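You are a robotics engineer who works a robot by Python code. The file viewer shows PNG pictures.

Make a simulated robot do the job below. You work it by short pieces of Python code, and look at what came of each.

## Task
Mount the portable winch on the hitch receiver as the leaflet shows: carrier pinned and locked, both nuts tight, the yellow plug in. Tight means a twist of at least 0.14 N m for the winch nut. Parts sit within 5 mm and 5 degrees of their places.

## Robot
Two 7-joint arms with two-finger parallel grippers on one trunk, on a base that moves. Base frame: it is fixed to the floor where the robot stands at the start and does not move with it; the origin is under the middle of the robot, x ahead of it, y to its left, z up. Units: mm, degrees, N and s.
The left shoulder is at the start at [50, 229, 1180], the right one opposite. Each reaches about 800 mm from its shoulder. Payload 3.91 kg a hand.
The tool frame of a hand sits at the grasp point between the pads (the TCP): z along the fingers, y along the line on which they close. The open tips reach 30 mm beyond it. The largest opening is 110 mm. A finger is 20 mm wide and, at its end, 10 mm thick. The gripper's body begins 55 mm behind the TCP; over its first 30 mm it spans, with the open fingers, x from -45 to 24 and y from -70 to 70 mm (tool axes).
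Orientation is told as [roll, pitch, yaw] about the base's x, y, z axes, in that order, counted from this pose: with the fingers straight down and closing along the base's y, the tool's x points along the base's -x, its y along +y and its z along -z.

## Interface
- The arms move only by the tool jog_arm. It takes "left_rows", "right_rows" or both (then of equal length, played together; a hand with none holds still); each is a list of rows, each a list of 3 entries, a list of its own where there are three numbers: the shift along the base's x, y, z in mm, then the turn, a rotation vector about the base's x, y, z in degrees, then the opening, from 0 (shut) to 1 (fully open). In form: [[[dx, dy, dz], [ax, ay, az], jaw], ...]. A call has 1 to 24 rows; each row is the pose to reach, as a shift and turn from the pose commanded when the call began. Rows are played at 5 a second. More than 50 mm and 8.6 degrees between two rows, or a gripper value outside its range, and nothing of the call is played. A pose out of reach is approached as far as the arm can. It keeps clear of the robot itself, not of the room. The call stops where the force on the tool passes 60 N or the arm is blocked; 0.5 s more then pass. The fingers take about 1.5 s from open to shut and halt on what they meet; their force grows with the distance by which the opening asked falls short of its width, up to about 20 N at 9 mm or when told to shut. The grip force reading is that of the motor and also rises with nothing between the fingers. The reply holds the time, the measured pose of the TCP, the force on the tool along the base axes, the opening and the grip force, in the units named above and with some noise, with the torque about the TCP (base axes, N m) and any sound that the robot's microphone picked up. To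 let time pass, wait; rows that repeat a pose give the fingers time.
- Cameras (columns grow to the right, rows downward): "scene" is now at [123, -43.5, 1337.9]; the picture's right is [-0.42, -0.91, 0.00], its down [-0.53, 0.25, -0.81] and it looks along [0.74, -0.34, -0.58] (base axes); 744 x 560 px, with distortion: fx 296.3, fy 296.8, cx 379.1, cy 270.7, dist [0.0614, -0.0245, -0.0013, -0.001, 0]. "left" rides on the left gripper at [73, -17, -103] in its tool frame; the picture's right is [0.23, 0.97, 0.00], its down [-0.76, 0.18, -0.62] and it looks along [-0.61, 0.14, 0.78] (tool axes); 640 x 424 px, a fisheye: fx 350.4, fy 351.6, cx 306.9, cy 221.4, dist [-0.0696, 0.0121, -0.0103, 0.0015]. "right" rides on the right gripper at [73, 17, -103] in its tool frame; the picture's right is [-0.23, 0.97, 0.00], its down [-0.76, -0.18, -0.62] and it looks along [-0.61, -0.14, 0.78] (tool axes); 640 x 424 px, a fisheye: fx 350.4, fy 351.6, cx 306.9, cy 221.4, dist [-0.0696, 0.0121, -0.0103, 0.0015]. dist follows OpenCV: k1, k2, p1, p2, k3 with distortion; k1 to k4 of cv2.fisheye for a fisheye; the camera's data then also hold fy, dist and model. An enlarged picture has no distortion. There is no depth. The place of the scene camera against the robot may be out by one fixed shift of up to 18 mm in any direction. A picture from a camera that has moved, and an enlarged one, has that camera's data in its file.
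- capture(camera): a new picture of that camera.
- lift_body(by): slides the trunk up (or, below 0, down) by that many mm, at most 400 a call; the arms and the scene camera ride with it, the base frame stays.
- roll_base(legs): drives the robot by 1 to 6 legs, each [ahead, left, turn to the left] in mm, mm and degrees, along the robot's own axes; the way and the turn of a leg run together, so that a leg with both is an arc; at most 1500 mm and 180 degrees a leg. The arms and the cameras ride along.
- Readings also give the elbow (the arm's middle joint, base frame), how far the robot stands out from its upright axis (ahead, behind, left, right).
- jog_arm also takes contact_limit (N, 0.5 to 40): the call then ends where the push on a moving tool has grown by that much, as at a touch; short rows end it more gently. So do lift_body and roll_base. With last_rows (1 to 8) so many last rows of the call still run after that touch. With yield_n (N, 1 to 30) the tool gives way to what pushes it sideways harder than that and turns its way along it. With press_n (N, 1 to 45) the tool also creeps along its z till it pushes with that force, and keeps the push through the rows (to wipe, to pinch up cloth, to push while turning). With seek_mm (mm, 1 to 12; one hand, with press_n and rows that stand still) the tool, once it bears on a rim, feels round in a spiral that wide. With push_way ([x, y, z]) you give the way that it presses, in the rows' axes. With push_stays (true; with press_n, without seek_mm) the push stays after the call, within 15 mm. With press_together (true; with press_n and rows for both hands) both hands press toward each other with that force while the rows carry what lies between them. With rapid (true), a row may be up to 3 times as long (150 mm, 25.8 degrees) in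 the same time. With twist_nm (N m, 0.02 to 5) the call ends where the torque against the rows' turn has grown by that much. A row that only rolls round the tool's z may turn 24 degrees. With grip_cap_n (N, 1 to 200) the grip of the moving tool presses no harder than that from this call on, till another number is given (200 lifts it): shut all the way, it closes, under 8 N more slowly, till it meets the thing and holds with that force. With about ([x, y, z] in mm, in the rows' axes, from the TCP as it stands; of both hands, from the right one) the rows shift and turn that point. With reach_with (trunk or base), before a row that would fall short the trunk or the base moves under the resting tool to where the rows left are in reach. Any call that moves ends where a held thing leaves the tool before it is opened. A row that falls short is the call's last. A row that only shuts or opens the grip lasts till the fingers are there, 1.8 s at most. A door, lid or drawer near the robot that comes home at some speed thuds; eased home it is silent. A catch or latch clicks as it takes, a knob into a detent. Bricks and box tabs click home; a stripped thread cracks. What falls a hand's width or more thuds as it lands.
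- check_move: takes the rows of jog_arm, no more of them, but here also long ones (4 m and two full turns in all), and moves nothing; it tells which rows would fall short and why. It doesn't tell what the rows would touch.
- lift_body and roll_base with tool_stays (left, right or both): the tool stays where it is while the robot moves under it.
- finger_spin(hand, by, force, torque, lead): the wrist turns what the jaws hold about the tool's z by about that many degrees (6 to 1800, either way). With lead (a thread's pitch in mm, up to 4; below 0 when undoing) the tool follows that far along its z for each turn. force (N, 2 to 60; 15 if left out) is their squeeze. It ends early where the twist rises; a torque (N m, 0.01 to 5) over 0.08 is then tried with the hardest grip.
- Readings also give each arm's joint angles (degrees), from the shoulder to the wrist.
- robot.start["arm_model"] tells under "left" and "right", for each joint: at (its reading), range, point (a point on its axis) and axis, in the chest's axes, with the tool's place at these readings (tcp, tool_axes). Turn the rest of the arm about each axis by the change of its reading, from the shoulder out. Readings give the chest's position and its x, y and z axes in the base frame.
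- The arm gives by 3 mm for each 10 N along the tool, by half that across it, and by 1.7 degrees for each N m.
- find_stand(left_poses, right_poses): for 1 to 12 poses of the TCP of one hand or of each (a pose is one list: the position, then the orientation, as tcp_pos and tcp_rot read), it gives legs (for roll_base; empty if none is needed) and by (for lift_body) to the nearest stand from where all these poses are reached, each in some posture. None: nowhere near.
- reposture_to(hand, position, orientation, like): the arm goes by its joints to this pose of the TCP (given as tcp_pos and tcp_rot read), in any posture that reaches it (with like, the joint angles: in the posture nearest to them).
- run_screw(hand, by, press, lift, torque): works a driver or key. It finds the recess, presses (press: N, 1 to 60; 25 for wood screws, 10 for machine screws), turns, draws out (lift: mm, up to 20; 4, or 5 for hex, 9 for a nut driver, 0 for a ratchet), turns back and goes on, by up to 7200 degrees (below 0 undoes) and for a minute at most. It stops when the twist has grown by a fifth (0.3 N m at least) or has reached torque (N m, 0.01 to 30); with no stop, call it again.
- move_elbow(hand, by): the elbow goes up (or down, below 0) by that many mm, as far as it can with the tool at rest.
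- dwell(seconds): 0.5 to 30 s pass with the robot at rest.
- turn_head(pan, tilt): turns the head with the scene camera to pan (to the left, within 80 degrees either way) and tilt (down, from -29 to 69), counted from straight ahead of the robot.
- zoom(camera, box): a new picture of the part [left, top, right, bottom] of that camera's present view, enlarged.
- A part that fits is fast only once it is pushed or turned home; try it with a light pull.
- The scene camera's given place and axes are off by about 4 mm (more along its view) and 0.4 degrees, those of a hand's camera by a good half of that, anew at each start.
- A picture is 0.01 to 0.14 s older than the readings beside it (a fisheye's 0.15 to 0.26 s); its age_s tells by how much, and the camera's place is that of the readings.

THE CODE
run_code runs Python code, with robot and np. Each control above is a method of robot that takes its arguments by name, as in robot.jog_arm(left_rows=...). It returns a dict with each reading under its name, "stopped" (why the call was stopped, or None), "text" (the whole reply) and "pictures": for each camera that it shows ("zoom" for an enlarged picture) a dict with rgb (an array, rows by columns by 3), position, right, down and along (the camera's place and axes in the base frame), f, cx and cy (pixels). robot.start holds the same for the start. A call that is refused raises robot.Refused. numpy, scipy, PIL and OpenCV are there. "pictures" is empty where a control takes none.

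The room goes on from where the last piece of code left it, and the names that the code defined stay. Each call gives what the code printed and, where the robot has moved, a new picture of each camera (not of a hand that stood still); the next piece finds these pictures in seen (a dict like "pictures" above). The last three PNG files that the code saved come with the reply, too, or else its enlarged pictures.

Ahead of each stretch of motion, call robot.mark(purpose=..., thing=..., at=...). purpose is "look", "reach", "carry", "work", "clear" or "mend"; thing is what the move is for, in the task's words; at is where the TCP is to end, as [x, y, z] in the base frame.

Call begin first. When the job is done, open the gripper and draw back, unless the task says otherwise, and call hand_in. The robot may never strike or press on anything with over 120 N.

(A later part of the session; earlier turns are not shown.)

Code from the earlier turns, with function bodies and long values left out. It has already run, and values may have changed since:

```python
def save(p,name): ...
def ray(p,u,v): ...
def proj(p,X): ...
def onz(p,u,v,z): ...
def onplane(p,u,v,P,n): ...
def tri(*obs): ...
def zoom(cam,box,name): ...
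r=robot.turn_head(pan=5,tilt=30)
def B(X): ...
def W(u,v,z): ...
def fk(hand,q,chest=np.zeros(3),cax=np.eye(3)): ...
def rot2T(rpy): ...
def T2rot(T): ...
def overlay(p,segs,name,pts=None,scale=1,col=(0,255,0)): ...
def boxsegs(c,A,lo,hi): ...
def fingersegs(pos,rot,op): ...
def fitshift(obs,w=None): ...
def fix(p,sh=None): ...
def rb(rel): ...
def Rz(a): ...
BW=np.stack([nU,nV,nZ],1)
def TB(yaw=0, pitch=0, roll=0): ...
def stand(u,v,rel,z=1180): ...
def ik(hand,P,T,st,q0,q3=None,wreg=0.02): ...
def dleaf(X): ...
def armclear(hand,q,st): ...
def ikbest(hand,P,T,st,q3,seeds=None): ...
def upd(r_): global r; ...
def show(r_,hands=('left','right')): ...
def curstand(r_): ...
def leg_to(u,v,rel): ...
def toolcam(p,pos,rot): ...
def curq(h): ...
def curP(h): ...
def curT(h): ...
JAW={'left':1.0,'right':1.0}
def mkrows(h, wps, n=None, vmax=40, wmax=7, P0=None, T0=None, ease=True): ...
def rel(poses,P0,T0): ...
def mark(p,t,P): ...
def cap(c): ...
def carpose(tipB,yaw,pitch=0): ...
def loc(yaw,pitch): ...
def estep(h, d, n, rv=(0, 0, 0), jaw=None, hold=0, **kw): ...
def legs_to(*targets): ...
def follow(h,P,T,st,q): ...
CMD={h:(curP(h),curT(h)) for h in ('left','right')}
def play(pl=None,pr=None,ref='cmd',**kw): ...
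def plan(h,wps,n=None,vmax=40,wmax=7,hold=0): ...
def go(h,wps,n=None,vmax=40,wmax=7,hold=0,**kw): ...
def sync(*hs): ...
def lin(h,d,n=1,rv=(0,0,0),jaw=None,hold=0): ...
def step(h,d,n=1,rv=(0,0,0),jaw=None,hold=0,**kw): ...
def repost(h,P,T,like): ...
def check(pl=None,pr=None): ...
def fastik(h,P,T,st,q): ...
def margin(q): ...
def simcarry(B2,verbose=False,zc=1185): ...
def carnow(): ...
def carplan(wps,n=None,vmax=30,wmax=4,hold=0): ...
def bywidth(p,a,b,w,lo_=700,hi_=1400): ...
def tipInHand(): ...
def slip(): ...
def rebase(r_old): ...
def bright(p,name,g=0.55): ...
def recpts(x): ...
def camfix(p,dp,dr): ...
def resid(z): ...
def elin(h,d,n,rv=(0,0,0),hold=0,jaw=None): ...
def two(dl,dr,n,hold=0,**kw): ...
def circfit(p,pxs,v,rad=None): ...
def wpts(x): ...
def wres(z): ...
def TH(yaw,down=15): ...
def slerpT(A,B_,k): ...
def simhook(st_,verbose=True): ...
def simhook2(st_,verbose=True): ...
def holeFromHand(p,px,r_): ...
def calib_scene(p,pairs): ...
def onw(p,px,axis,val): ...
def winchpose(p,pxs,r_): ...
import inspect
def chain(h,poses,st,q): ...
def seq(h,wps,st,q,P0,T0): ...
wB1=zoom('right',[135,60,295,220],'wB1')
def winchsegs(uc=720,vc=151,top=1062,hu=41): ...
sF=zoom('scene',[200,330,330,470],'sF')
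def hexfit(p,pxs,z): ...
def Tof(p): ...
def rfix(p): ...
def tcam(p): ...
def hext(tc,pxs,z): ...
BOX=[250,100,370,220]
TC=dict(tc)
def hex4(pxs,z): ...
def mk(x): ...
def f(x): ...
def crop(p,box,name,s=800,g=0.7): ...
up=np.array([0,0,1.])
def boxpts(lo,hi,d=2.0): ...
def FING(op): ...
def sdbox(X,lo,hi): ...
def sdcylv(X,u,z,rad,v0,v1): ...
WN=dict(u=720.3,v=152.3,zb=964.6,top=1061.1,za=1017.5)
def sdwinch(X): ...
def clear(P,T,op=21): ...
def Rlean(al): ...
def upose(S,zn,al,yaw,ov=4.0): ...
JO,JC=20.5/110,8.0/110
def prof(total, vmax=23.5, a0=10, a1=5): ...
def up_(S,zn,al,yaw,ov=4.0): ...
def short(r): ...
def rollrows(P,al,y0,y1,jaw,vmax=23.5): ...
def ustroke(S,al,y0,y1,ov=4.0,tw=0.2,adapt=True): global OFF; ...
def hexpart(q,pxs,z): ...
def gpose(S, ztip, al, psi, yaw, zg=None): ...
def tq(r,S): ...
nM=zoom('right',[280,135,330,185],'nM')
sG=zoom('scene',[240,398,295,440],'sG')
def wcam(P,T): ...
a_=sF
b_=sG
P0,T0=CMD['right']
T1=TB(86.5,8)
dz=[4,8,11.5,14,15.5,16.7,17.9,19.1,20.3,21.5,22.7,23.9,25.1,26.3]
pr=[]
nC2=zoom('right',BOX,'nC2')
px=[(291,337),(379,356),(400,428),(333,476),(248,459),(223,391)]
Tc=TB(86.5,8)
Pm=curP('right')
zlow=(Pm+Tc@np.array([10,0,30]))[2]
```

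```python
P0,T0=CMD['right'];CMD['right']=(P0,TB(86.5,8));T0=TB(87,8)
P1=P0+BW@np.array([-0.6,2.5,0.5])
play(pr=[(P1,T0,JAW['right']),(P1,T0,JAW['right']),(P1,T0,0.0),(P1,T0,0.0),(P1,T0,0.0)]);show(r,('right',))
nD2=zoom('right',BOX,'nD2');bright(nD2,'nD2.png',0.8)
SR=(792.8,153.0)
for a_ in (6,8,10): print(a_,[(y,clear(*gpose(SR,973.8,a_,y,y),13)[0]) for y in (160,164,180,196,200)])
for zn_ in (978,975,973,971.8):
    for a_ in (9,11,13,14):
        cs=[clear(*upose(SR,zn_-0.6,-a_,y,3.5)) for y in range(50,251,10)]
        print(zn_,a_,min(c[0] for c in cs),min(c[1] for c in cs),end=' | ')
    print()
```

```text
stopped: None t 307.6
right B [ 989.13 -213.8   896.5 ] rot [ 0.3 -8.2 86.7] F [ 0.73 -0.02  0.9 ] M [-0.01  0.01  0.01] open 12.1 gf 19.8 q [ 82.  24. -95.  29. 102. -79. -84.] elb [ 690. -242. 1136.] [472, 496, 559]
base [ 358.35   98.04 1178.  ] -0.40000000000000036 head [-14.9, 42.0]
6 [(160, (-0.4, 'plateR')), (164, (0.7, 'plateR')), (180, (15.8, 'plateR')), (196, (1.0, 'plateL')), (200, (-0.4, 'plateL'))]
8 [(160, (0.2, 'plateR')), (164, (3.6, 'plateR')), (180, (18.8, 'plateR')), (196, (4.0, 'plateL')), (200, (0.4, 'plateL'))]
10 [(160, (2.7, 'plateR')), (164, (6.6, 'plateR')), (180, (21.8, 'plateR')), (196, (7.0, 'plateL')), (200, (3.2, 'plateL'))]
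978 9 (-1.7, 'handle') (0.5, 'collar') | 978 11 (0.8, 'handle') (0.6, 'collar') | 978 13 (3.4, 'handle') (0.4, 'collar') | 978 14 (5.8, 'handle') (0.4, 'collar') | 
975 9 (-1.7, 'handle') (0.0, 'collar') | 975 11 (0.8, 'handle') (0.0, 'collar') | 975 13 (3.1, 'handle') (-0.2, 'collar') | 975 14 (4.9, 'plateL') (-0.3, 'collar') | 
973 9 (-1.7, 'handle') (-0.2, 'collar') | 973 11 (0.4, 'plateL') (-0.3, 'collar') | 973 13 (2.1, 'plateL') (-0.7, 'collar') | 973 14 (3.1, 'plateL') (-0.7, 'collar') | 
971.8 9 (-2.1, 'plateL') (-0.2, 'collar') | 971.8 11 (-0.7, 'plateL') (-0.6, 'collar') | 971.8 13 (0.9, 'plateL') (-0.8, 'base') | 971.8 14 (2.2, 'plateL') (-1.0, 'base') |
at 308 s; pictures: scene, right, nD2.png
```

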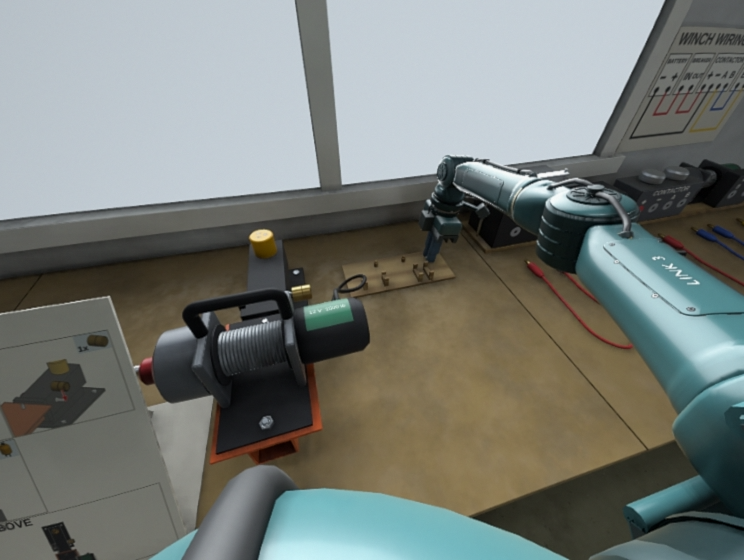

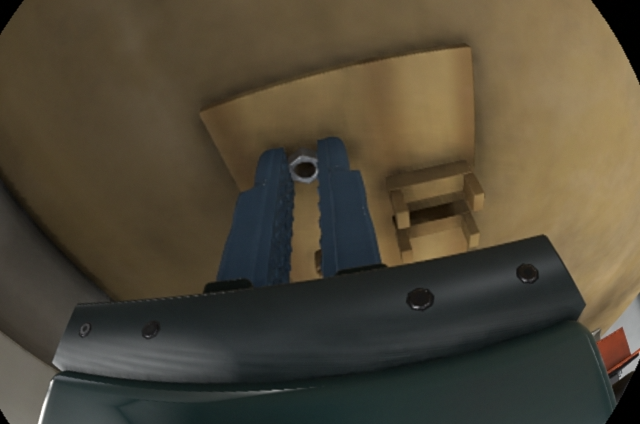

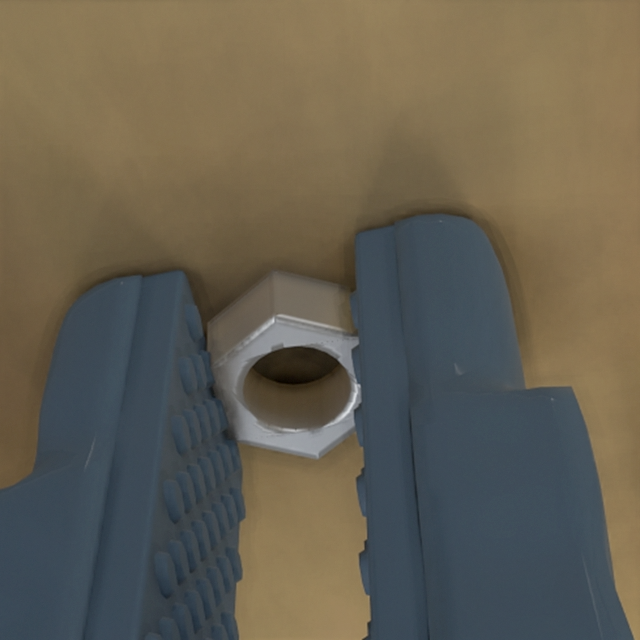

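```python
Pm=curP('right');Tc=TB(87,8);wc=wcam(Pm,Tc);zlow=(Pm+Tc@np.array([10,0,30]))[2]
X=(onz(wc,275,317,zlow+6.2)+onz(wc,317,458,zlow+6.2))/2
NT=Tc.T@(X-Pm);print('nut top centre in tool',NT,zlow)
T2=TB(195,8);P2=W(*SR,977.5+12+6.3)-T2@NT
mark('carry','second nut',W(*SR,978.5)-T2@NT)
P0,T0=CMD['right']
pr=plan('right',[(P0+up*35,T0,0.0),(W(965,-180,1010),TB(103,8),0.0),(W(875,-20,1085),TB(150,8),0.0),(W(810,125,1085),TB(187,8),0.0),(P2+up*25,T2,0.0),(P2,T2,0.0)],vmax=40,wmax=7.3,hold=1)
print(len(pr),check(pr=pr),[min(clear(P,T,13)[0][0],clear(P,T,13)[1][0]) for P,T,_ in pr[-9:]])
play(pr=pr);show(r,('right',))
nE2=zoom('right',BOX,'nE2');bright(nE2,'nE2.png',0.7)
nF2=zoom('right',[170,30,430,290],'nF2');bright(nF2,'nF2.png',0.6)
```

```text
nut top centre in tool [-0.81 -0.07 25.26] 865.4002269281523
21 every row is in reach [88.7, 78.8, 60.4, 46.1, 36.4, 32.5, 27.4, 18.2, 18.2]
stopped: None t 312.4
right B [ 797.77  153.88 1018.9 ] rot [   0.3   -8.  -165.2] F [-0.03  0.1   0.3 ] M [0.01 0.01 0.01] open 12.1 gf 20.1 q [  94.    1.  -91.   74.  101.  -95. -122.] elb [ 713. -120. 1202.] [379, 153, 129]
base [ 358.35   98.04 1177.7 ] -0.40000000000000036 head [-14.9, 42.0]
at 312 s; pictures: scene, right, nE2.png, nF2.png
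```

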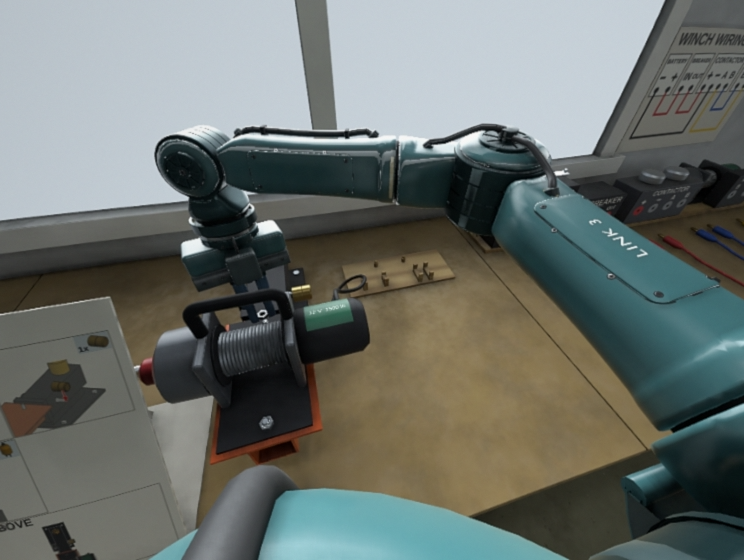

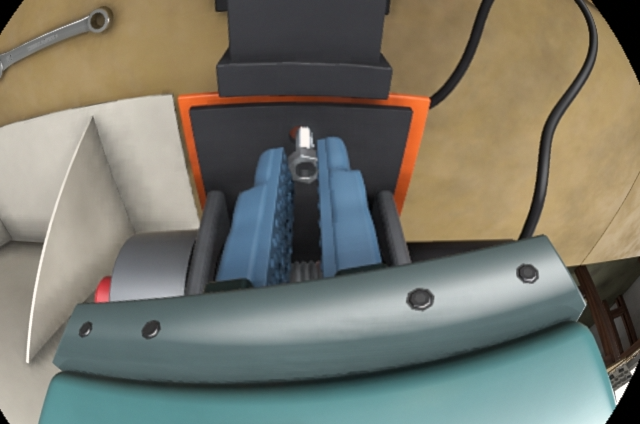

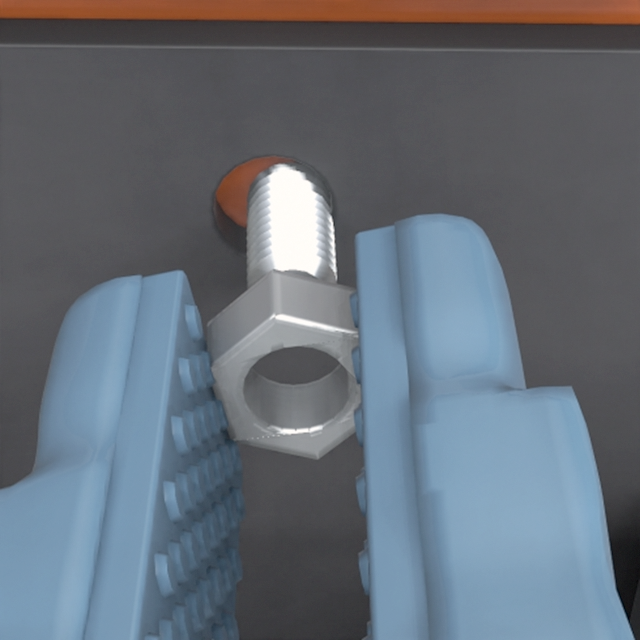

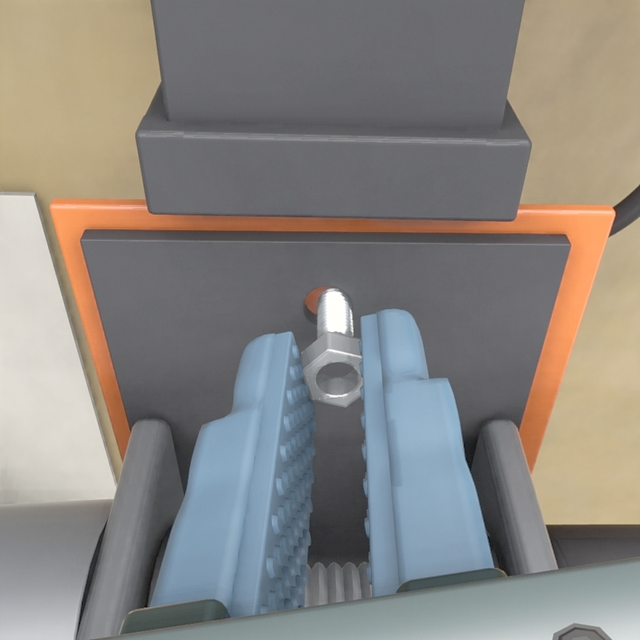

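```python
sR=zoom('scene',[235,290,295,336],'sR');bright(sR,'sR.png',0.7)
crop(nE2,(195,130,395,330),'c1.png',g=1.3)
crop(wB1,(195,345,285,435),'c2.png',g=1.0)
```

```text
at 312 s; pictures: sR.png, c1.png, c2.png
```

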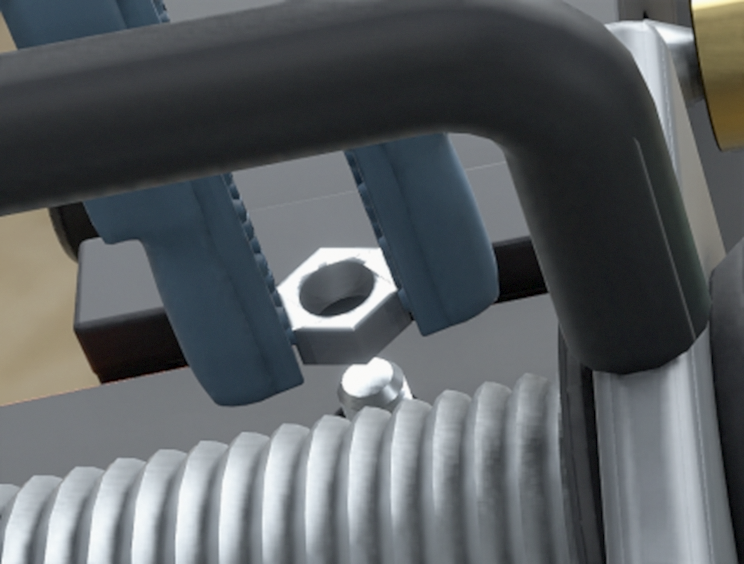

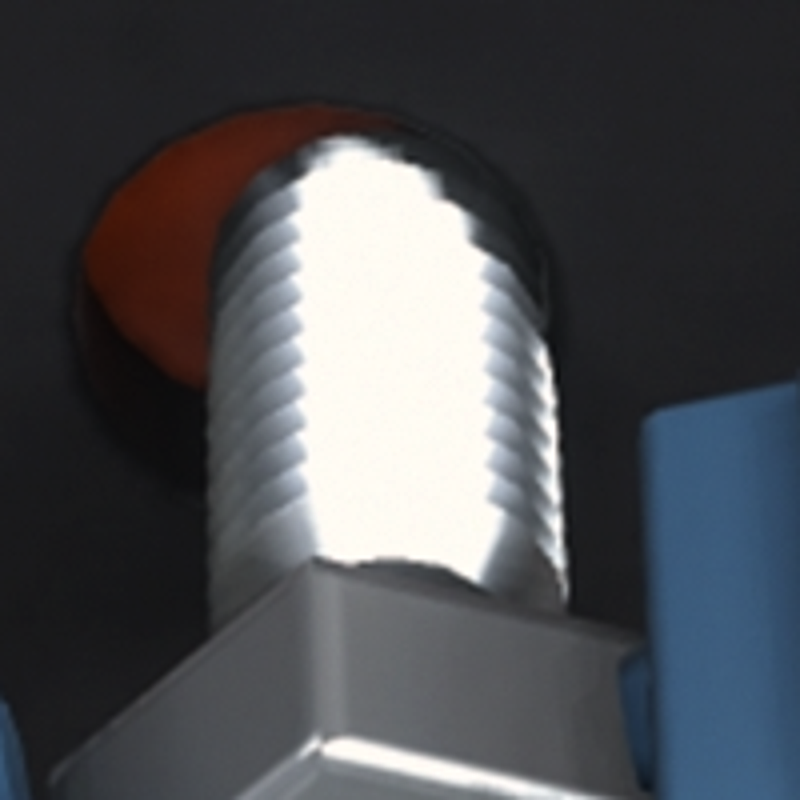

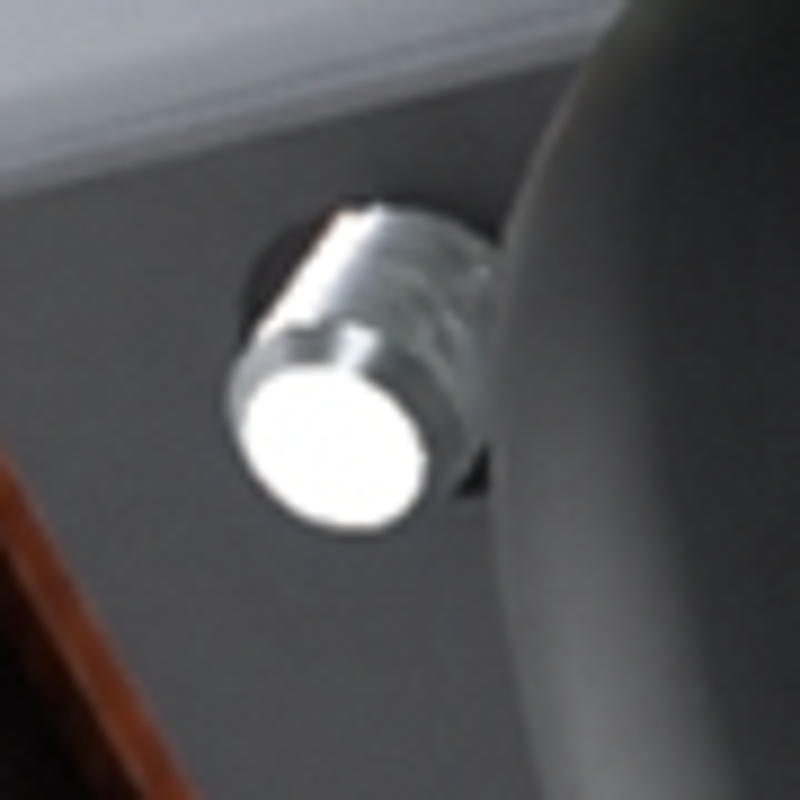

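```python
Pm=curP('right');Tc=CMD['right'][1];wc=wcam(Pm,Tc)
Xn=Pm+Tc@NT
sc=calib_scene(sR,[((337,286),Xn)])
o,d=ray(wc,292.5,270);dh=np.array([-d[0],-d[1],0]);dh/=np.linalg.norm(dh)
wc2=camfix(wc,-dh*2.9,np.zeros(3))
X,e=tri((wc2,292.5,270),(sc,368,379));print('stud',B(X),e,'nut top',B(Xn),'d',(X-Xn)@BW)
print('axis check from sides',B((onz(wc,247,265,X[2]-2)+onz(wc,337,265,X[2]-2))/2))
q=rfix(nF2);q=camfix(q,np.zeros(3),np.zeros(3))
Xs=onz(q,335,372,Xn[2]);q=camfix(q,Xn-Xs,np.zeros(3))
for z in (970,972,974): print(z,'collar front',B(onz(q,148,213,z)).round(1),B(onz(q,516,220,z)).round(1),'rear',B(onz(q,137,133,z)).round(1),B(onz(q,530,143,z)).round(1))
for z in (964,966): print(z,'base',B(onz(q,82,240,z)).round(1),B(onz(q,568,243,z)).round(1))
print('scene collar', [B(onz(sc,*p_,z)).round(1) for z in (970,972,974) for p_ in [(76,325),(80,243)]])
print('tri collar L front',B(tri((q,148,213),(sc,76,325))[0]),'L rear',B(tri((q,137,133),(sc,80,243))[0]))
```

```text
resid [[-1.66  0.62 -1.43]]
stud [791.88 152.75 978.32] [0.2 0.2] nut top [793.58 152.83 994.  ] d [ -1.7   -0.08 -15.69]
axis check from sides [793.99 152.72 976.32]
970 collar front [815.7 191.3 970. ] [815.5 114.3 970. ] rear [831.5 190.8 970. ] [831.1 115.  970. ]
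972 collar front [816.7 190.8 972. ] [816.4 115.  972. ] rear [832.2 190.3 972. ] [831.9 115.6 972. ]
974 collar front [817.7 190.3 974. ] [817.4 115.6 974. ] rear [832.9 189.9 974. ] [832.6 116.2 974. ]
964 base [806.5 208.  964. ] [807.4  99.3 964. ]
966 base [807.5 207.3 966. ] [808.4 100.1 966. ]
scene collar [array([818.5, 191.6, 970. ]), array([833.1, 192.1, 970. ]), array([816.6, 190.9, 972. ]), array([831.1, 191.4, 972. ]), array([814.6, 190.2, 974. ]), array([829.1, 190.7, 974. ])]
tri collar L front [816.64 190.87 971.91] L rear [831.79 191.08 971.21]
at 312 s; pictures: none, as the robot has not moved
```

```python
P0,T0=CMD['right']
dz=[2.5,5,7,8.5,9.7,10.8,11.8,12.8,13.8,14.8,15.8,16.8,17.8]
pr=[(P0+BW@np.array([-1.5*min(1,(i+1)/2),-0.1*min(1,(i+1)/2),-d]),T0,0.0) for i,d in enumerate(dz)]
play(pr=pr,contact_limit=3.0);show(r,('right',))
nG6=zoom('right',BOX,'nG6');bright(nG6,'nG6.png',0.8)
sR2=zoom('scene',[235,290,295,336],'sR2');bright(sR2,'sR2.png',0.7)
```

```text
stopped: stopped in row 12 (right hand): the force on the tool changed by as much as was asked; the commanded pose now lies on the row's line, as far along as the tool got t 315.3
right B [ 795.16  155.16 1004.7 ] rot [   0.4   -8.  -165.2] F [0.38 0.51 0.9 ] M [-0.01 -0.    0.  ] open 12.1 gf 19.3 q [  93.    1.  -91.   75.  100.  -94. -121.] elb [ 715. -122. 1193.] [379, 146, 127]
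base [ 358.35   98.04 1177.7 ] -0.40000000000000036 head [-14.9, 42.0]
  > stopped in row 12 (right hand): the force on the tool changed by as much as was asked; the commanded pose now lies on the row's line, as far along as the tool got
at 315 s; pictures: scene, right, nG6.png, sR2.png
```

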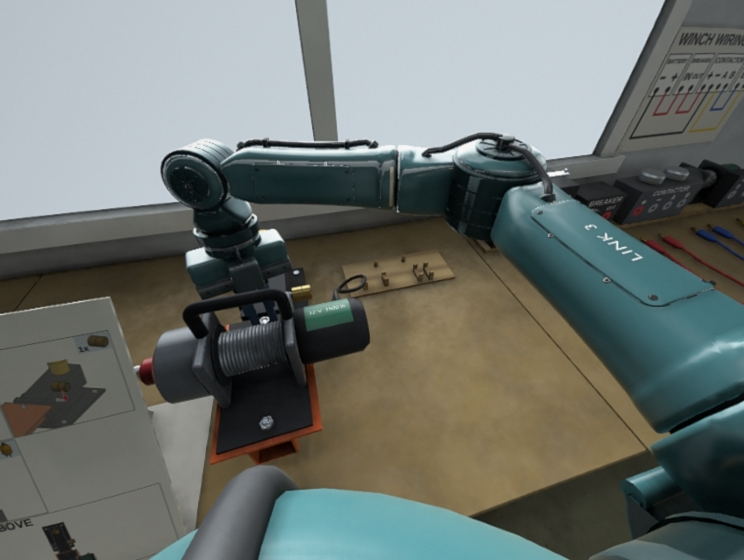

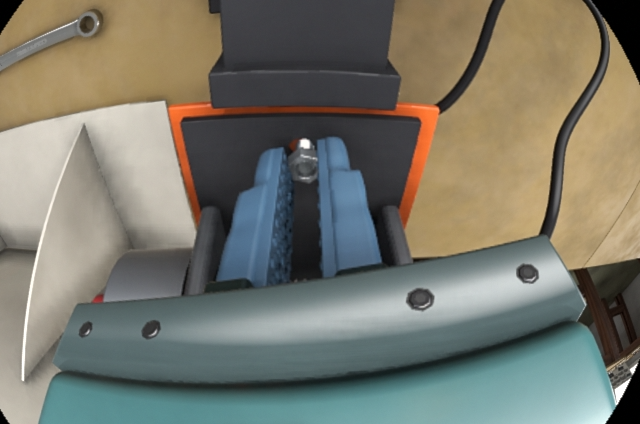

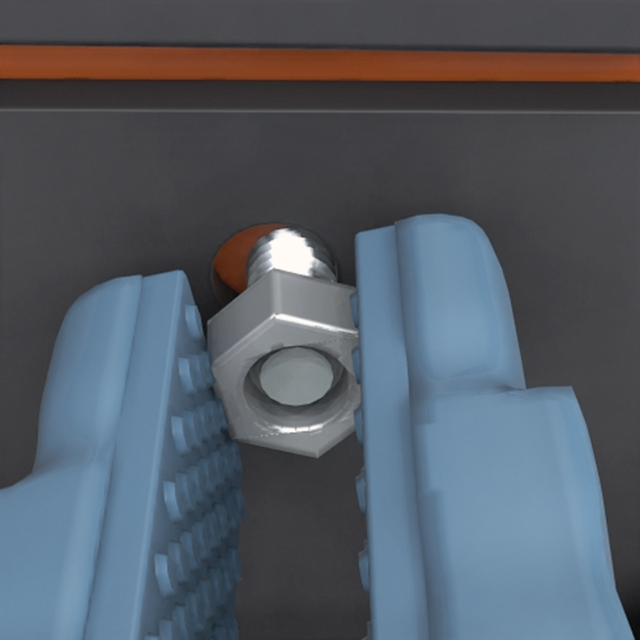

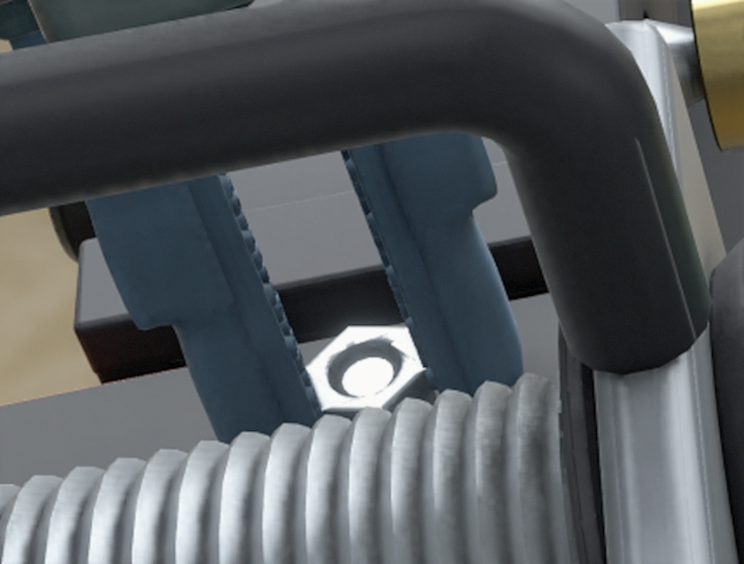

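```python
P0,_=CMD['right'];T0=TB(195,8);CMD['right']=(P0,T0)
Xc=P0+T0@NT;print(B(Xc))
mark('work','second nut',P0)
def about_nut(y,dz): T=TB(y,8);return (Xc+up*dz-T@NT,T,0.0)
pr=[about_nut(195,-0.9),about_nut(195,-0.9)]+[about_nut(y,-0.9) for y in (192,187,182,177,172,168,166,166)]
play(pr=pr);print(short(r))
if not r['stopped']:
    play(pr=[about_nut(166,d) for d in (0.3,1.2,1.2,1.2,1.2)]);print(short(r),np.array(r['right_mean force'])@BW)
nG7=zoom('right',BOX,'nG7');bright(nG7,'nG7.png',0.8)
```

```text
[790.97 154.11 979.8 ]
t317.5 B[ 793.7  152.4 1005.6] F[0.3 0.4 3.9] M[ 0.    0.02 -0.01] open 12.1 gf 20.1 q7 -92 
t318.6 B[ 793.7  152.4 1005.6] F[ 0.3  0.6 -2.8] M[ 0.01 -0.01  0.  ] open 12.1 gf 20.2 q7 -92  [ 0.09  0.11 -2.31]
at 319 s; pictures: scene, right, nG7.png
```

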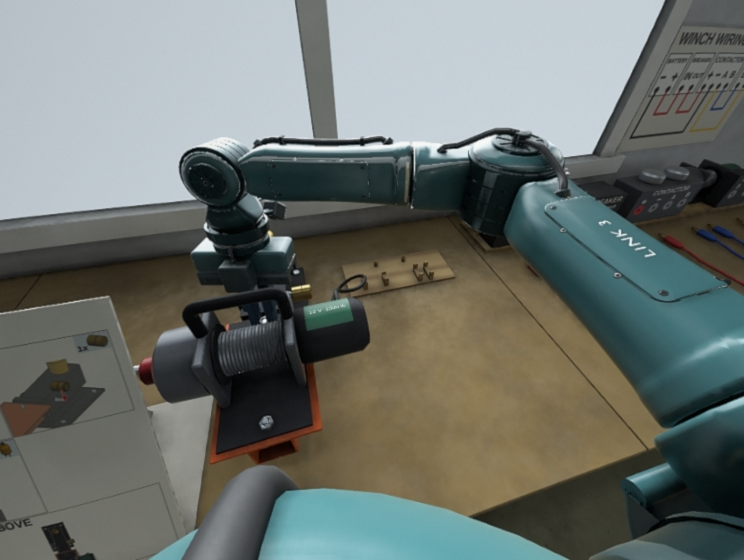

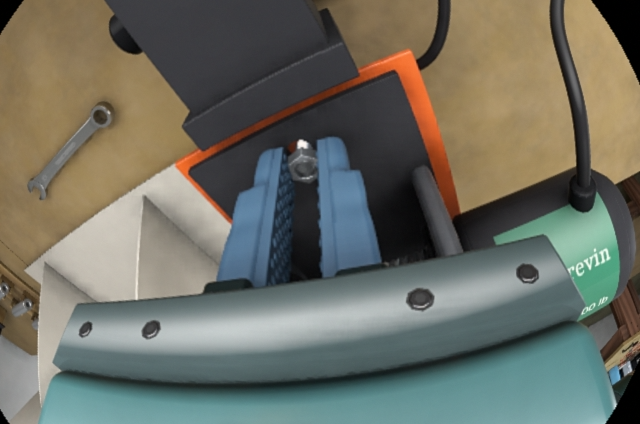

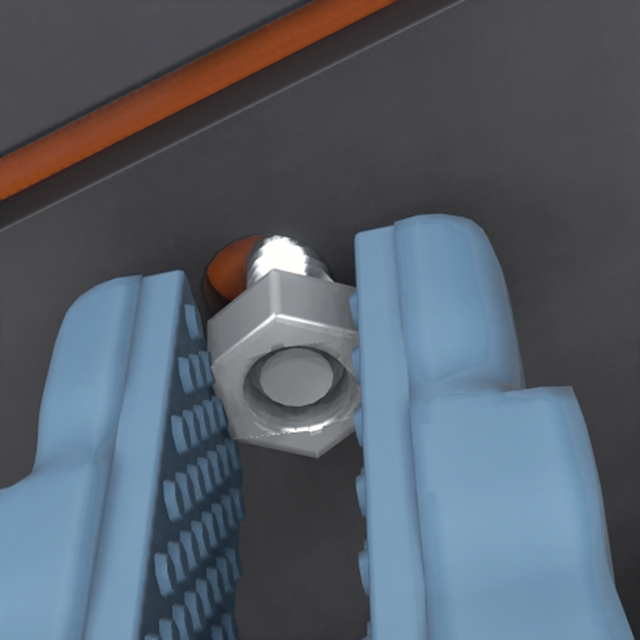

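```python
WN.update(zb=966.9,top=1062.6,za=1019,u=719.8,v=152.6)
src=inspect.getsource(sdwinch).replace("(816,152-38,899),(831,152+38,973.5)","(816.3,153-38,899),(831.5,153+38,972)")
exec(src)
SR=(792.0,153.0);OFF=BW@np.array([790.97-792.0,154.11-153.0,0.15])
for zn_,a_ in ((980,13),(975,14),(973.6,14)):
    print(zn_,a_,[(y,)+clear(*upose(SR,zn_-0.6,-a_,y,3.5),19.5)[0] for y in range(45,240,15)])
    print('   ',min(clear(*upose(SR,zn_-0.6,-a_,y,3.5),19.5)[1] for y in range(45,240,10)))
for y in (235,166,55):
    P,T=up_(SR,978,-14,y);print(y,check(pr=[(P,T,0.1)]))
st=curstand(r);q=curq('right')
for y in (166,200,235):
    P,T=up_(SR,978,-14,y);q,e=fastik('right',P,T,st,q);print(y,q.round(),e)
```

```text
980 13 [(45, 3.8, 'handle'), (60, 7.7, 'plateL'), (75, 7.8, 'plateL'), (90, 18.2, 'plateL'), (105, 8.1, 'plateR'), (120, 7.9, 'plateR'), (135, 8.2, 'plateR'), (150, 7.4, 'plateR'), (165, 12.7, 'plateR'), (180, 26.1, 'plateR'), (195, 12.8, 'plateL'), (210, 7.4, 'plateL'), (225, 7.9, 'plateL')]
    (2.8, 'collar')
975 14 [(45, 0.6, 'handle'), (60, 5.6, 'plateL'), (75, 3.9, 'plateL'), (90, 16.9, 'plateL'), (105, 4.3, 'plateR'), (120, 5.9, 'plateR'), (135, 6.2, 'plateR'), (150, 3.6, 'plateR'), (165, 13.3, 'plateR'), (180, 27.6, 'plateR'), (195, 13.4, 'plateL'), (210, 3.4, 'plateL'), (225, 5.8, 'plateL')]
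    (-0.4, 'base')
973.6 14 [(45, -0.2, 'handle'), (60, 5.2, 'plateL'), (75, 2.7, 'plateL'), (90, 16.7, 'plateL'), (105, 3.3, 'plateR'), (120, 5.6, 'plateR'), (135, 5.8, 'plateR'), (150, 2.4, 'plateR'), (165, 13.3, 'plateR'), (180, 27.6, 'plateR'), (195, 13.4, 'plateL'), (210, 2.2, 'plateL'), (225, 5.3, 'plateL')]
    (-1.5, 'base')
235 every row is in reach
166 every row is in reach
55 every row is in reach
166 [ 93.   1. -92.  70. 106. -94. -97.] 0.02084973404571873
200 [  91.    1.  -89.   70.  104.  -96. -131.] 0.04469828227148167
235 [  90.    1.  -88.   70.  102.  -97. -165.] 0.058134248614622616
at 319 s; pictures: scene
```

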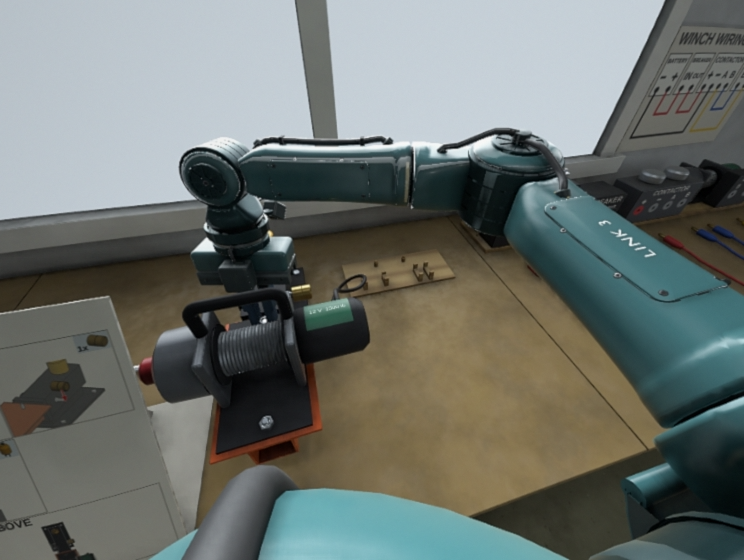

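```python
print([clear(*upose(SR,z_,-a_,55,3.5),19.5)[0] for z_,a_ in ((980,12),(974,13.5))])
JO=19.5/110
ST=dict(zn=980.0,yaw=166.,al=-12,turned=29.)
P0,T0=CMD['right'];P1,T1=up_(SR,ST['zn']-0.2,-12,166)
play(pr=[(P0,T0,JO),(P1,T1,JO),(P1,T1,JO),(P1,T1,JC)]);print(short(r))
play(pr=rollrows(P1,-12,166,55,JC,18),twist_nm=0.15);print(short(r))
ok=not r['stopped']
if ok:
    ST.update(zn=980-111/360*1.25,yaw=55.,turned=140.)
    nK=zoom('right',[0,0,640,424],'nK');bright(nK,'nK.png',0.7)
    ok=ustroke(SR,-12,235,55,tw=0.15)
nL=zoom('right',BOX,'nL');bright(nL,'nL.png',0.7)
print(ST)
```

```text
[(7.3, 'plateL'), (5.2, 'plateL')]
t320.5 B[ 796.3  152.5 1006.9] F[ 0.1 -0.8  1.2] M[0.   0.   0.01] open 12.8 gf 10.7 q7 -95 
t322.4 B[ 796.8  153.4 1006.9] F[2.8 0.  0.6] M[-0.02 -0.08  0.03] open 13.1 gf 9.7 q7 14 
A t325.7 B[ 797.8  153.4 1007.2] F[0.6 0.1 0.1] M[-0.06 -0.02  0.01] open 13.2 gf 10.8 q7 -163  
B t328.1 B[ 797.3  153.  1005.4] F[ 2.2 -1.1  0.7] M[ 0.   -0.09  0.05] open 13.2 gf 10.6 q7 14 
{'zn': 978.9895833333334, 'yaw': 55, 'al': -12, 'turned': 320.0}
at 328 s; pictures: scene, right, nK.png, nL.png
```

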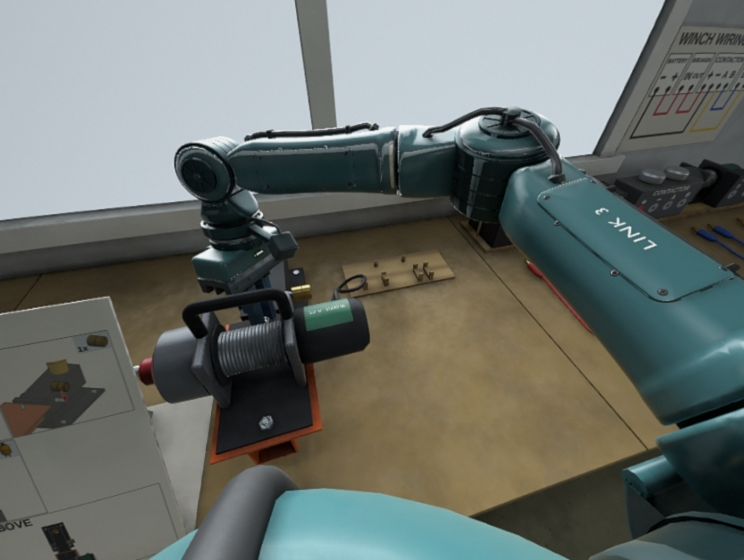

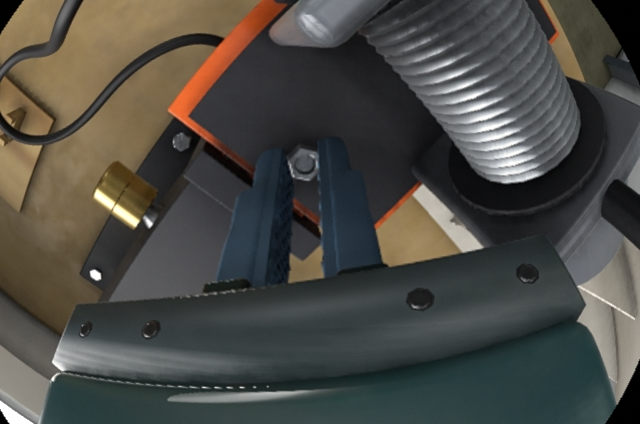

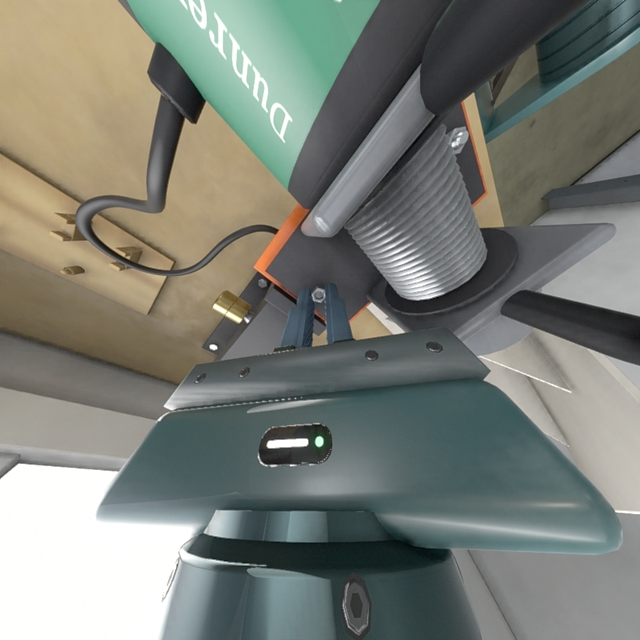

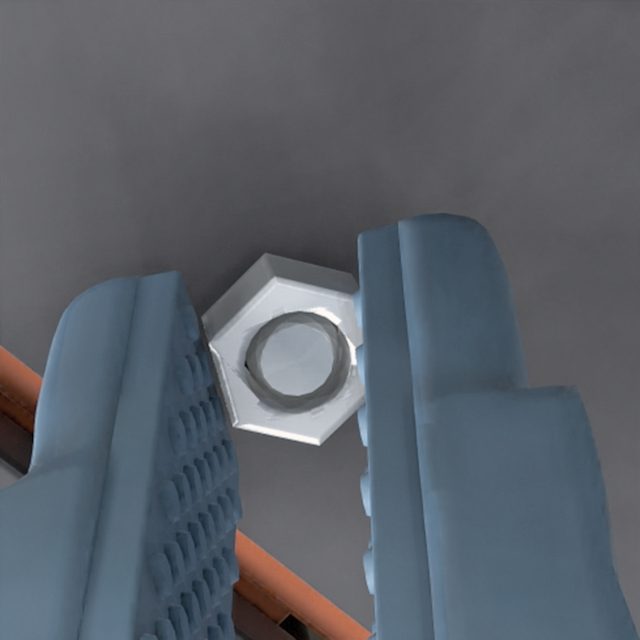

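```python
OFF=OFF+BW@np.array([0.2,-0.1,0.1])
ok=True
for a_,ov in ((12,4),(12,4),(12.5,3.8),(12.5,3.8),(13,3.8),(13,3.7),(13,3.5),(13,3.3)):
    if ok: ok=ustroke(SR,-a_,235,55,ov=ov,tw=0.14)
print(ST)
nL=zoom('right',[280,135,330,185],'nL');bright(nL,'nL.png',0.7)
```

```text
A t331.4 B[ 796.9  152.7 1005.1] F[ 1.5 -0.   0.3] M[ 0.01 -0.04  0.  ] open 13.2 gf 10.3 q7 -163  
B t333.8 B[ 797.1  152.7 1005.4] F[ 0.3  0.9 -0.5] M[ 0.03  0.02 -0.02] open 12.7 gf 10.0 q7 14 
A t337.1 B[ 797.5  152.8 1004.9] F[0.1 0.2 1.8] M[-0.02 -0.01  0.05] open 13.2 gf 10.3 q7 -164  
B t339.5 B[ 797.2  152.7 1005.1] F[ 2.2 -0.   0.1] M[-0.02 -0.1  -0.01] open 13.0 gf 10.4 q7 14 
A t342.8 B[ 797.6  152.8 1004.8] F[ 1.9 -0.9 -0.4] M[-0.04 -0.04  0.03] open 13.1 gf 10.9 q7 -163  
B t345.2 B[ 797.8  152.7 1005. ] F[ 2.2 -0.9  0.4] M[ 0.   -0.04  0.05] open 12.3 gf 10.4 q7 13 
A t348.5 B[ 797.5  152.6 1004.4] F[-0.4  0.4  0.2] M[ 0.   -0.04  0.01] open 12.9 gf 10.6 q7 -164  
B t350.9 B[ 797.9  152.9 1004.7] F[-0.4 -0.6  0.8] M[-0.03 -0.02  0.  ] open 12.6 gf 11.1 q7 14 
A t354.2 B[ 798.4  152.2 1003.7] F[-0.1 -2.3  1.1] M[-0.01 -0.03  0.03] open 12.7 gf 11.1 q7 -164  
B t356.8 B[ 798.6  152.6 1004.1] F[ 4.5 -0.7  1.2] M[-0.   -0.1   0.03] open 12.4 gf 10.9 q7 13 
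A t360.5 B[ 798.   153.3 1002.3] F[0.6 0.7 0.9] M[-0.04 -0.03  0.  ] open 13.0 gf 11.5 q7 -164  
B t363.0 B[ 799.3  152.8 1004.4] F[ 1.  -1.8  4.6] M[-0.02  0.01  0.01] open 10.6 gf 6.3 q7 13 
A t366.7 B[ 798.   152.6 1000.9] F[ 0.5 -1.   0.1] M[-0.04 -0.    0.  ] open 13.1 gf 11.4 q7 -164  
B t369.1 B[ 798.5  151.5 1002.9] F[ 0.5 -3.5  5. ] M[-0.08 -0.03  0.05] open 10.5 gf 7.2 q7 14 
A t372.8 B[ 797.3  153.7 1001.9] F[ 0.8 -0.3 -0.3] M[ 0.01 -0.03  0.01] open 13.0 gf 11.2 q7 -164  
B t375.3 B[ 799.1  152.  1002.6] F[ 1.6 -4.1  2.1] M[-0.13 -0.03  0.02] open 10.8 gf 7.2 q7 14 
{'zn': 973.9895833333334, 'yaw': 55, 'al': -13, 'turned': 1760.0}
at 375 s; pictures: scene, nL.png
```

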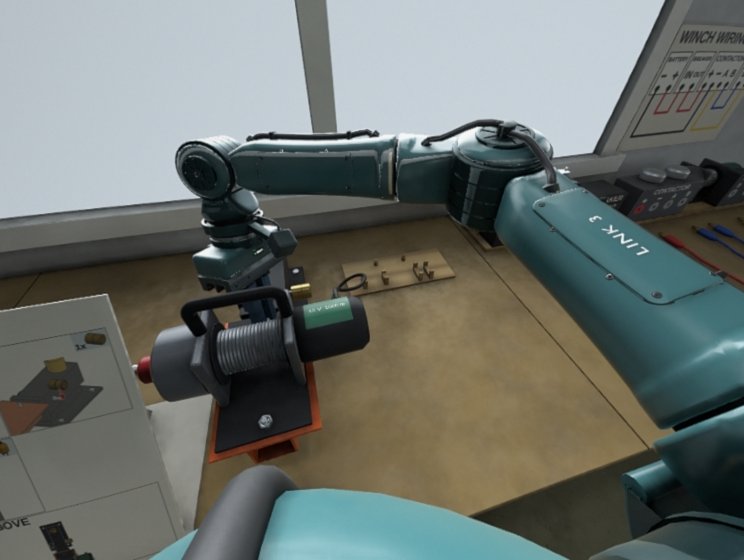

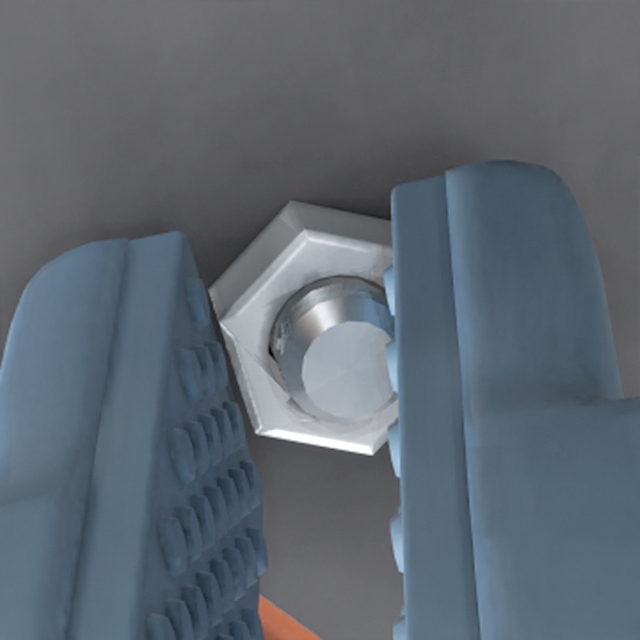

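```python
q=rfix(nL)
c,rad,a=hexpart(q,[(305,229),(222,322),(256,434),(373,454)],974);print(c,rad,a)
for h in (3,3.5,4,4.5,5): print(h,proj(q,W(c[0],c[1],974+h)[None]))
q=rfix(nM)
c2,rad,a=hexpart(q,[(255,320),(388,315),(204,412),(272,492),(394,487)],972);print('front',c2,rad,a)
for h in (4,4.5,5): print(h,proj(q,W(c2[0],c2[1],972+h)[None]))
zb=WN['zb']
for a_ in (10,12,14,16,17,18):
    print(a_,[ (y,)+tuple(x[0] for x in clear(*gpose(SR,zb+0.6+10*np.sin(np.radians(a_)),a_,y,y),19.5)) for y in (150,155,160,180,200,205,210)])
```

```text
[793.15 153.73] [7.9  7.77 7.94 7.81] -3.1
3 [[348.45 360.68]]
3.5 [[349.67 363.39]]
4 [[350.9  366.12]]
4.5 [[352.14 368.86]]
5 [[353.38 371.62]]
front [645.61 149.97] [7.97 7.73 7.76 7.8  7.9 ] 20.8
4 [[329.96 447.06]]
4.5 [[330.19 452.28]]
5 [[330.42 457.53]]
10 [(150, -4.5, 0.6), (155, -1.9, 0.6), (160, 2.4, 0.6), (180, 21.5, 0.6), (200, 2.7, 0.6), (205, -1.4, 0.6), (210, -4.4, 0.6)]
12 [(150, -3.4, 0.6), (155, 0.5, 0.6), (160, 5.4, 0.6), (180, 24.5, 0.6), (200, 5.7, 0.6), (205, 0.8, 0.6), (210, -2.9, 0.6)]
14 [(150, -0.9, 0.7), (155, 3.3, 0.7), (160, 8.4, 0.7), (180, 27.5, 0.7), (200, 8.7, 0.7), (205, 3.7, 0.7), (210, -0.8, 0.7)]
16 [(150, 1.2, 0.7), (155, 6.3, 0.7), (160, 11.4, 0.7), (180, 30.5, 0.7), (200, 11.7, 0.7), (205, 6.7, 0.7), (210, 1.7, 0.7)]
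17 [(150, 2.7, 0.7), (155, 7.8, 0.7), (160, 12.9, 0.7), (180, 32.0, 0.7), (200, 13.2, 0.7), (205, 8.2, 0.7), (210, 3.2, 0.7)]
18 [(150, 4.2, 0.7), (155, 9.4, 0.7), (160, 14.4, 0.7), (180, 33.4, 0.7), (200, 14.7, 0.7), (205, 9.7, 0.7), (210, 4.7, 0.7)]
at 375 s; pictures: none, as the robot has not moved
```

```python
AL=17;zt=zb+0.9+10*np.sin(np.radians(AL))
P0,T0=CMD['right'];P1=P0+up*1.5
rows=[(P0,T0,JO),(P1,Rlean(-13)@TB(61),JO)]+[(P1,Rlean(-13)@TB(y),JO) for y in (82,104,126,148,167)]
Pg,Tg=gpose(SR,zt,AL,177,177)
rows+=[((P1+Pg+OFF)/2,slerpT(rows[-1][1],Tg,0.6),JO),(Pg+OFF,Tg,JO),(Pg+OFF,Tg,0.0)]
play(pr=rows);print(short(r),tq(r,SR))
def rrows(S,zt,al,ys,jaw): 
    out=[]
    for y in ys:
        P,T=gpose(S,zt,al,y,y);out.append((P+OFF,T,jaw))
    return out
def yawnow():
    Tb=BW.T@curT('right');return (np.degrees(np.arctan2(Tb[1,1],Tb[0,1]))-90)%360
play(pr=rrows(SR,zt,AL,[174,169,164,159,154,151,150],0.0),twist_nm=0.11);print(short(r),tq(r,SR),yawnow())
nL=zoom('right',[280,135,330,185],'nL');bright(nL,'nL.png',0.7)
```

```text
t378.6 B[ 799.4  152.5 1001.1] F[-0.6 -0.5  0.1] M[-0.02 -0.04  0.02] open 12.6 gf 20.1 q7 -109  0.016
t380.3 B[ 798.6  148.7 1000.1] F[ 0.1 -0.5  0.2] M[-0.1   0.02  0.01] open 12.5 gf 19.9 q7 -81  0.007 150.02923719762177
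at 380 s; pictures: scene, right, nL.png
```

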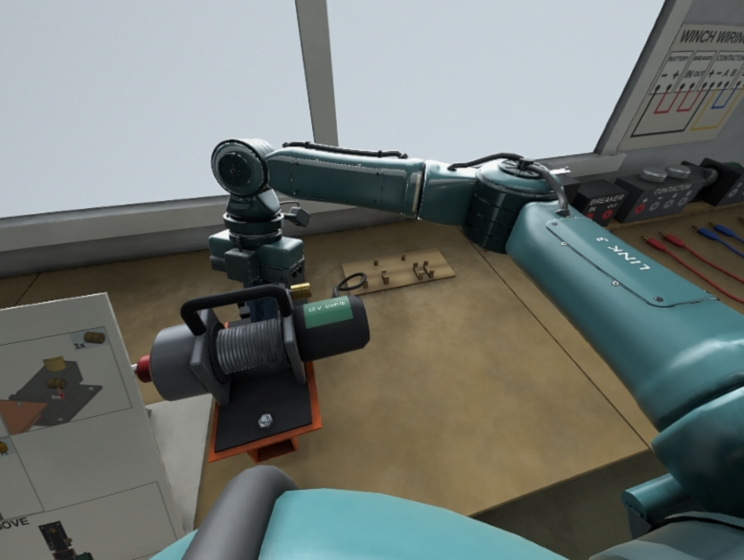

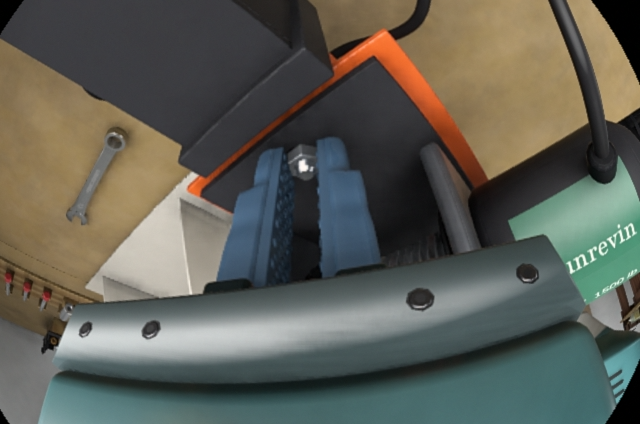

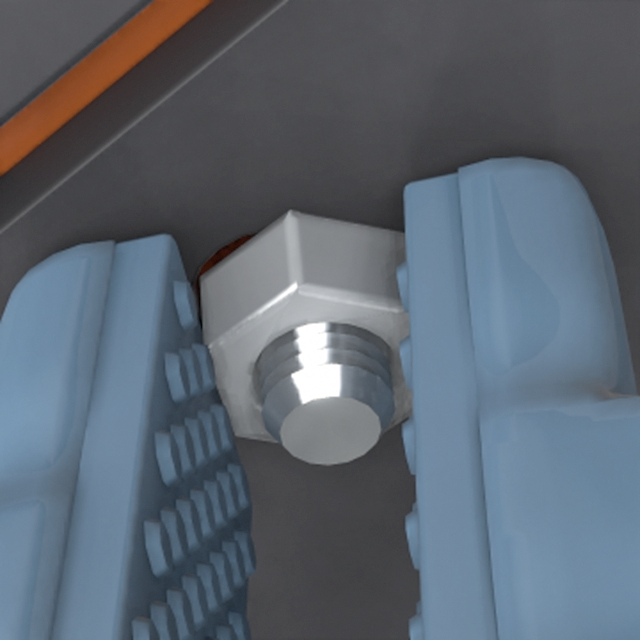

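```python
zt-=0.8
def rstroke(S,zt,al,ycur,y0,y1,tw):
    P0,T0=CMD['right']
    n=int(np.ceil((y0-ycur)/8.0));ys=list(np.linspace(ycur,y0,n+1)[1:])
    rows=[(P0,T0,JO)]+rrows(S,zt,al,ys+[y0],JO);rows.append((rows[-1][0],rows[-1][1],0.0))
    play(pr=rows);print('A',short(r),tq(r,S))
    if r['stopped']: return False
    n=int(np.ceil((y0-y1)/6.0));ys=list(np.linspace(y0,y1,n+1)[1:])
    play(pr=rrows(S,zt,al,ys,0.0),twist_nm=tw);t_=tq(r,S);print('B',short(r),t_,round(yawnow(),1))
    return not r['stopped'] and t_<0.08 and r['right_opening']<13.0
for i in range(3):
    ok=rstroke(SR,zt,AL,150,210,150,0.11)
    if not ok: break
nL=zoom('right',[280,135,330,185],'nL');bright(nL,'nL.png',0.7)
```

```text
A t383.2 B[ 797.   156.6 1000.3] F[ 0.2 -0.6 -0.4] M[-0.06  0.05  0.07] open 12.6 gf 19.9 q7 -141  0.067
B t384.8 B[798.8 154.3 999.6] F[ 0.4  0.6 -1. ] M[ 0.02  0.03 -0.01] open 12.6 gf 19.6 q7 -117 stopped in row 6 (right hand): the torque grew by the amount asked; the commanded pose is now the measured one -0.006 185.6
at 385 s; pictures: scene, right, nL.png
```

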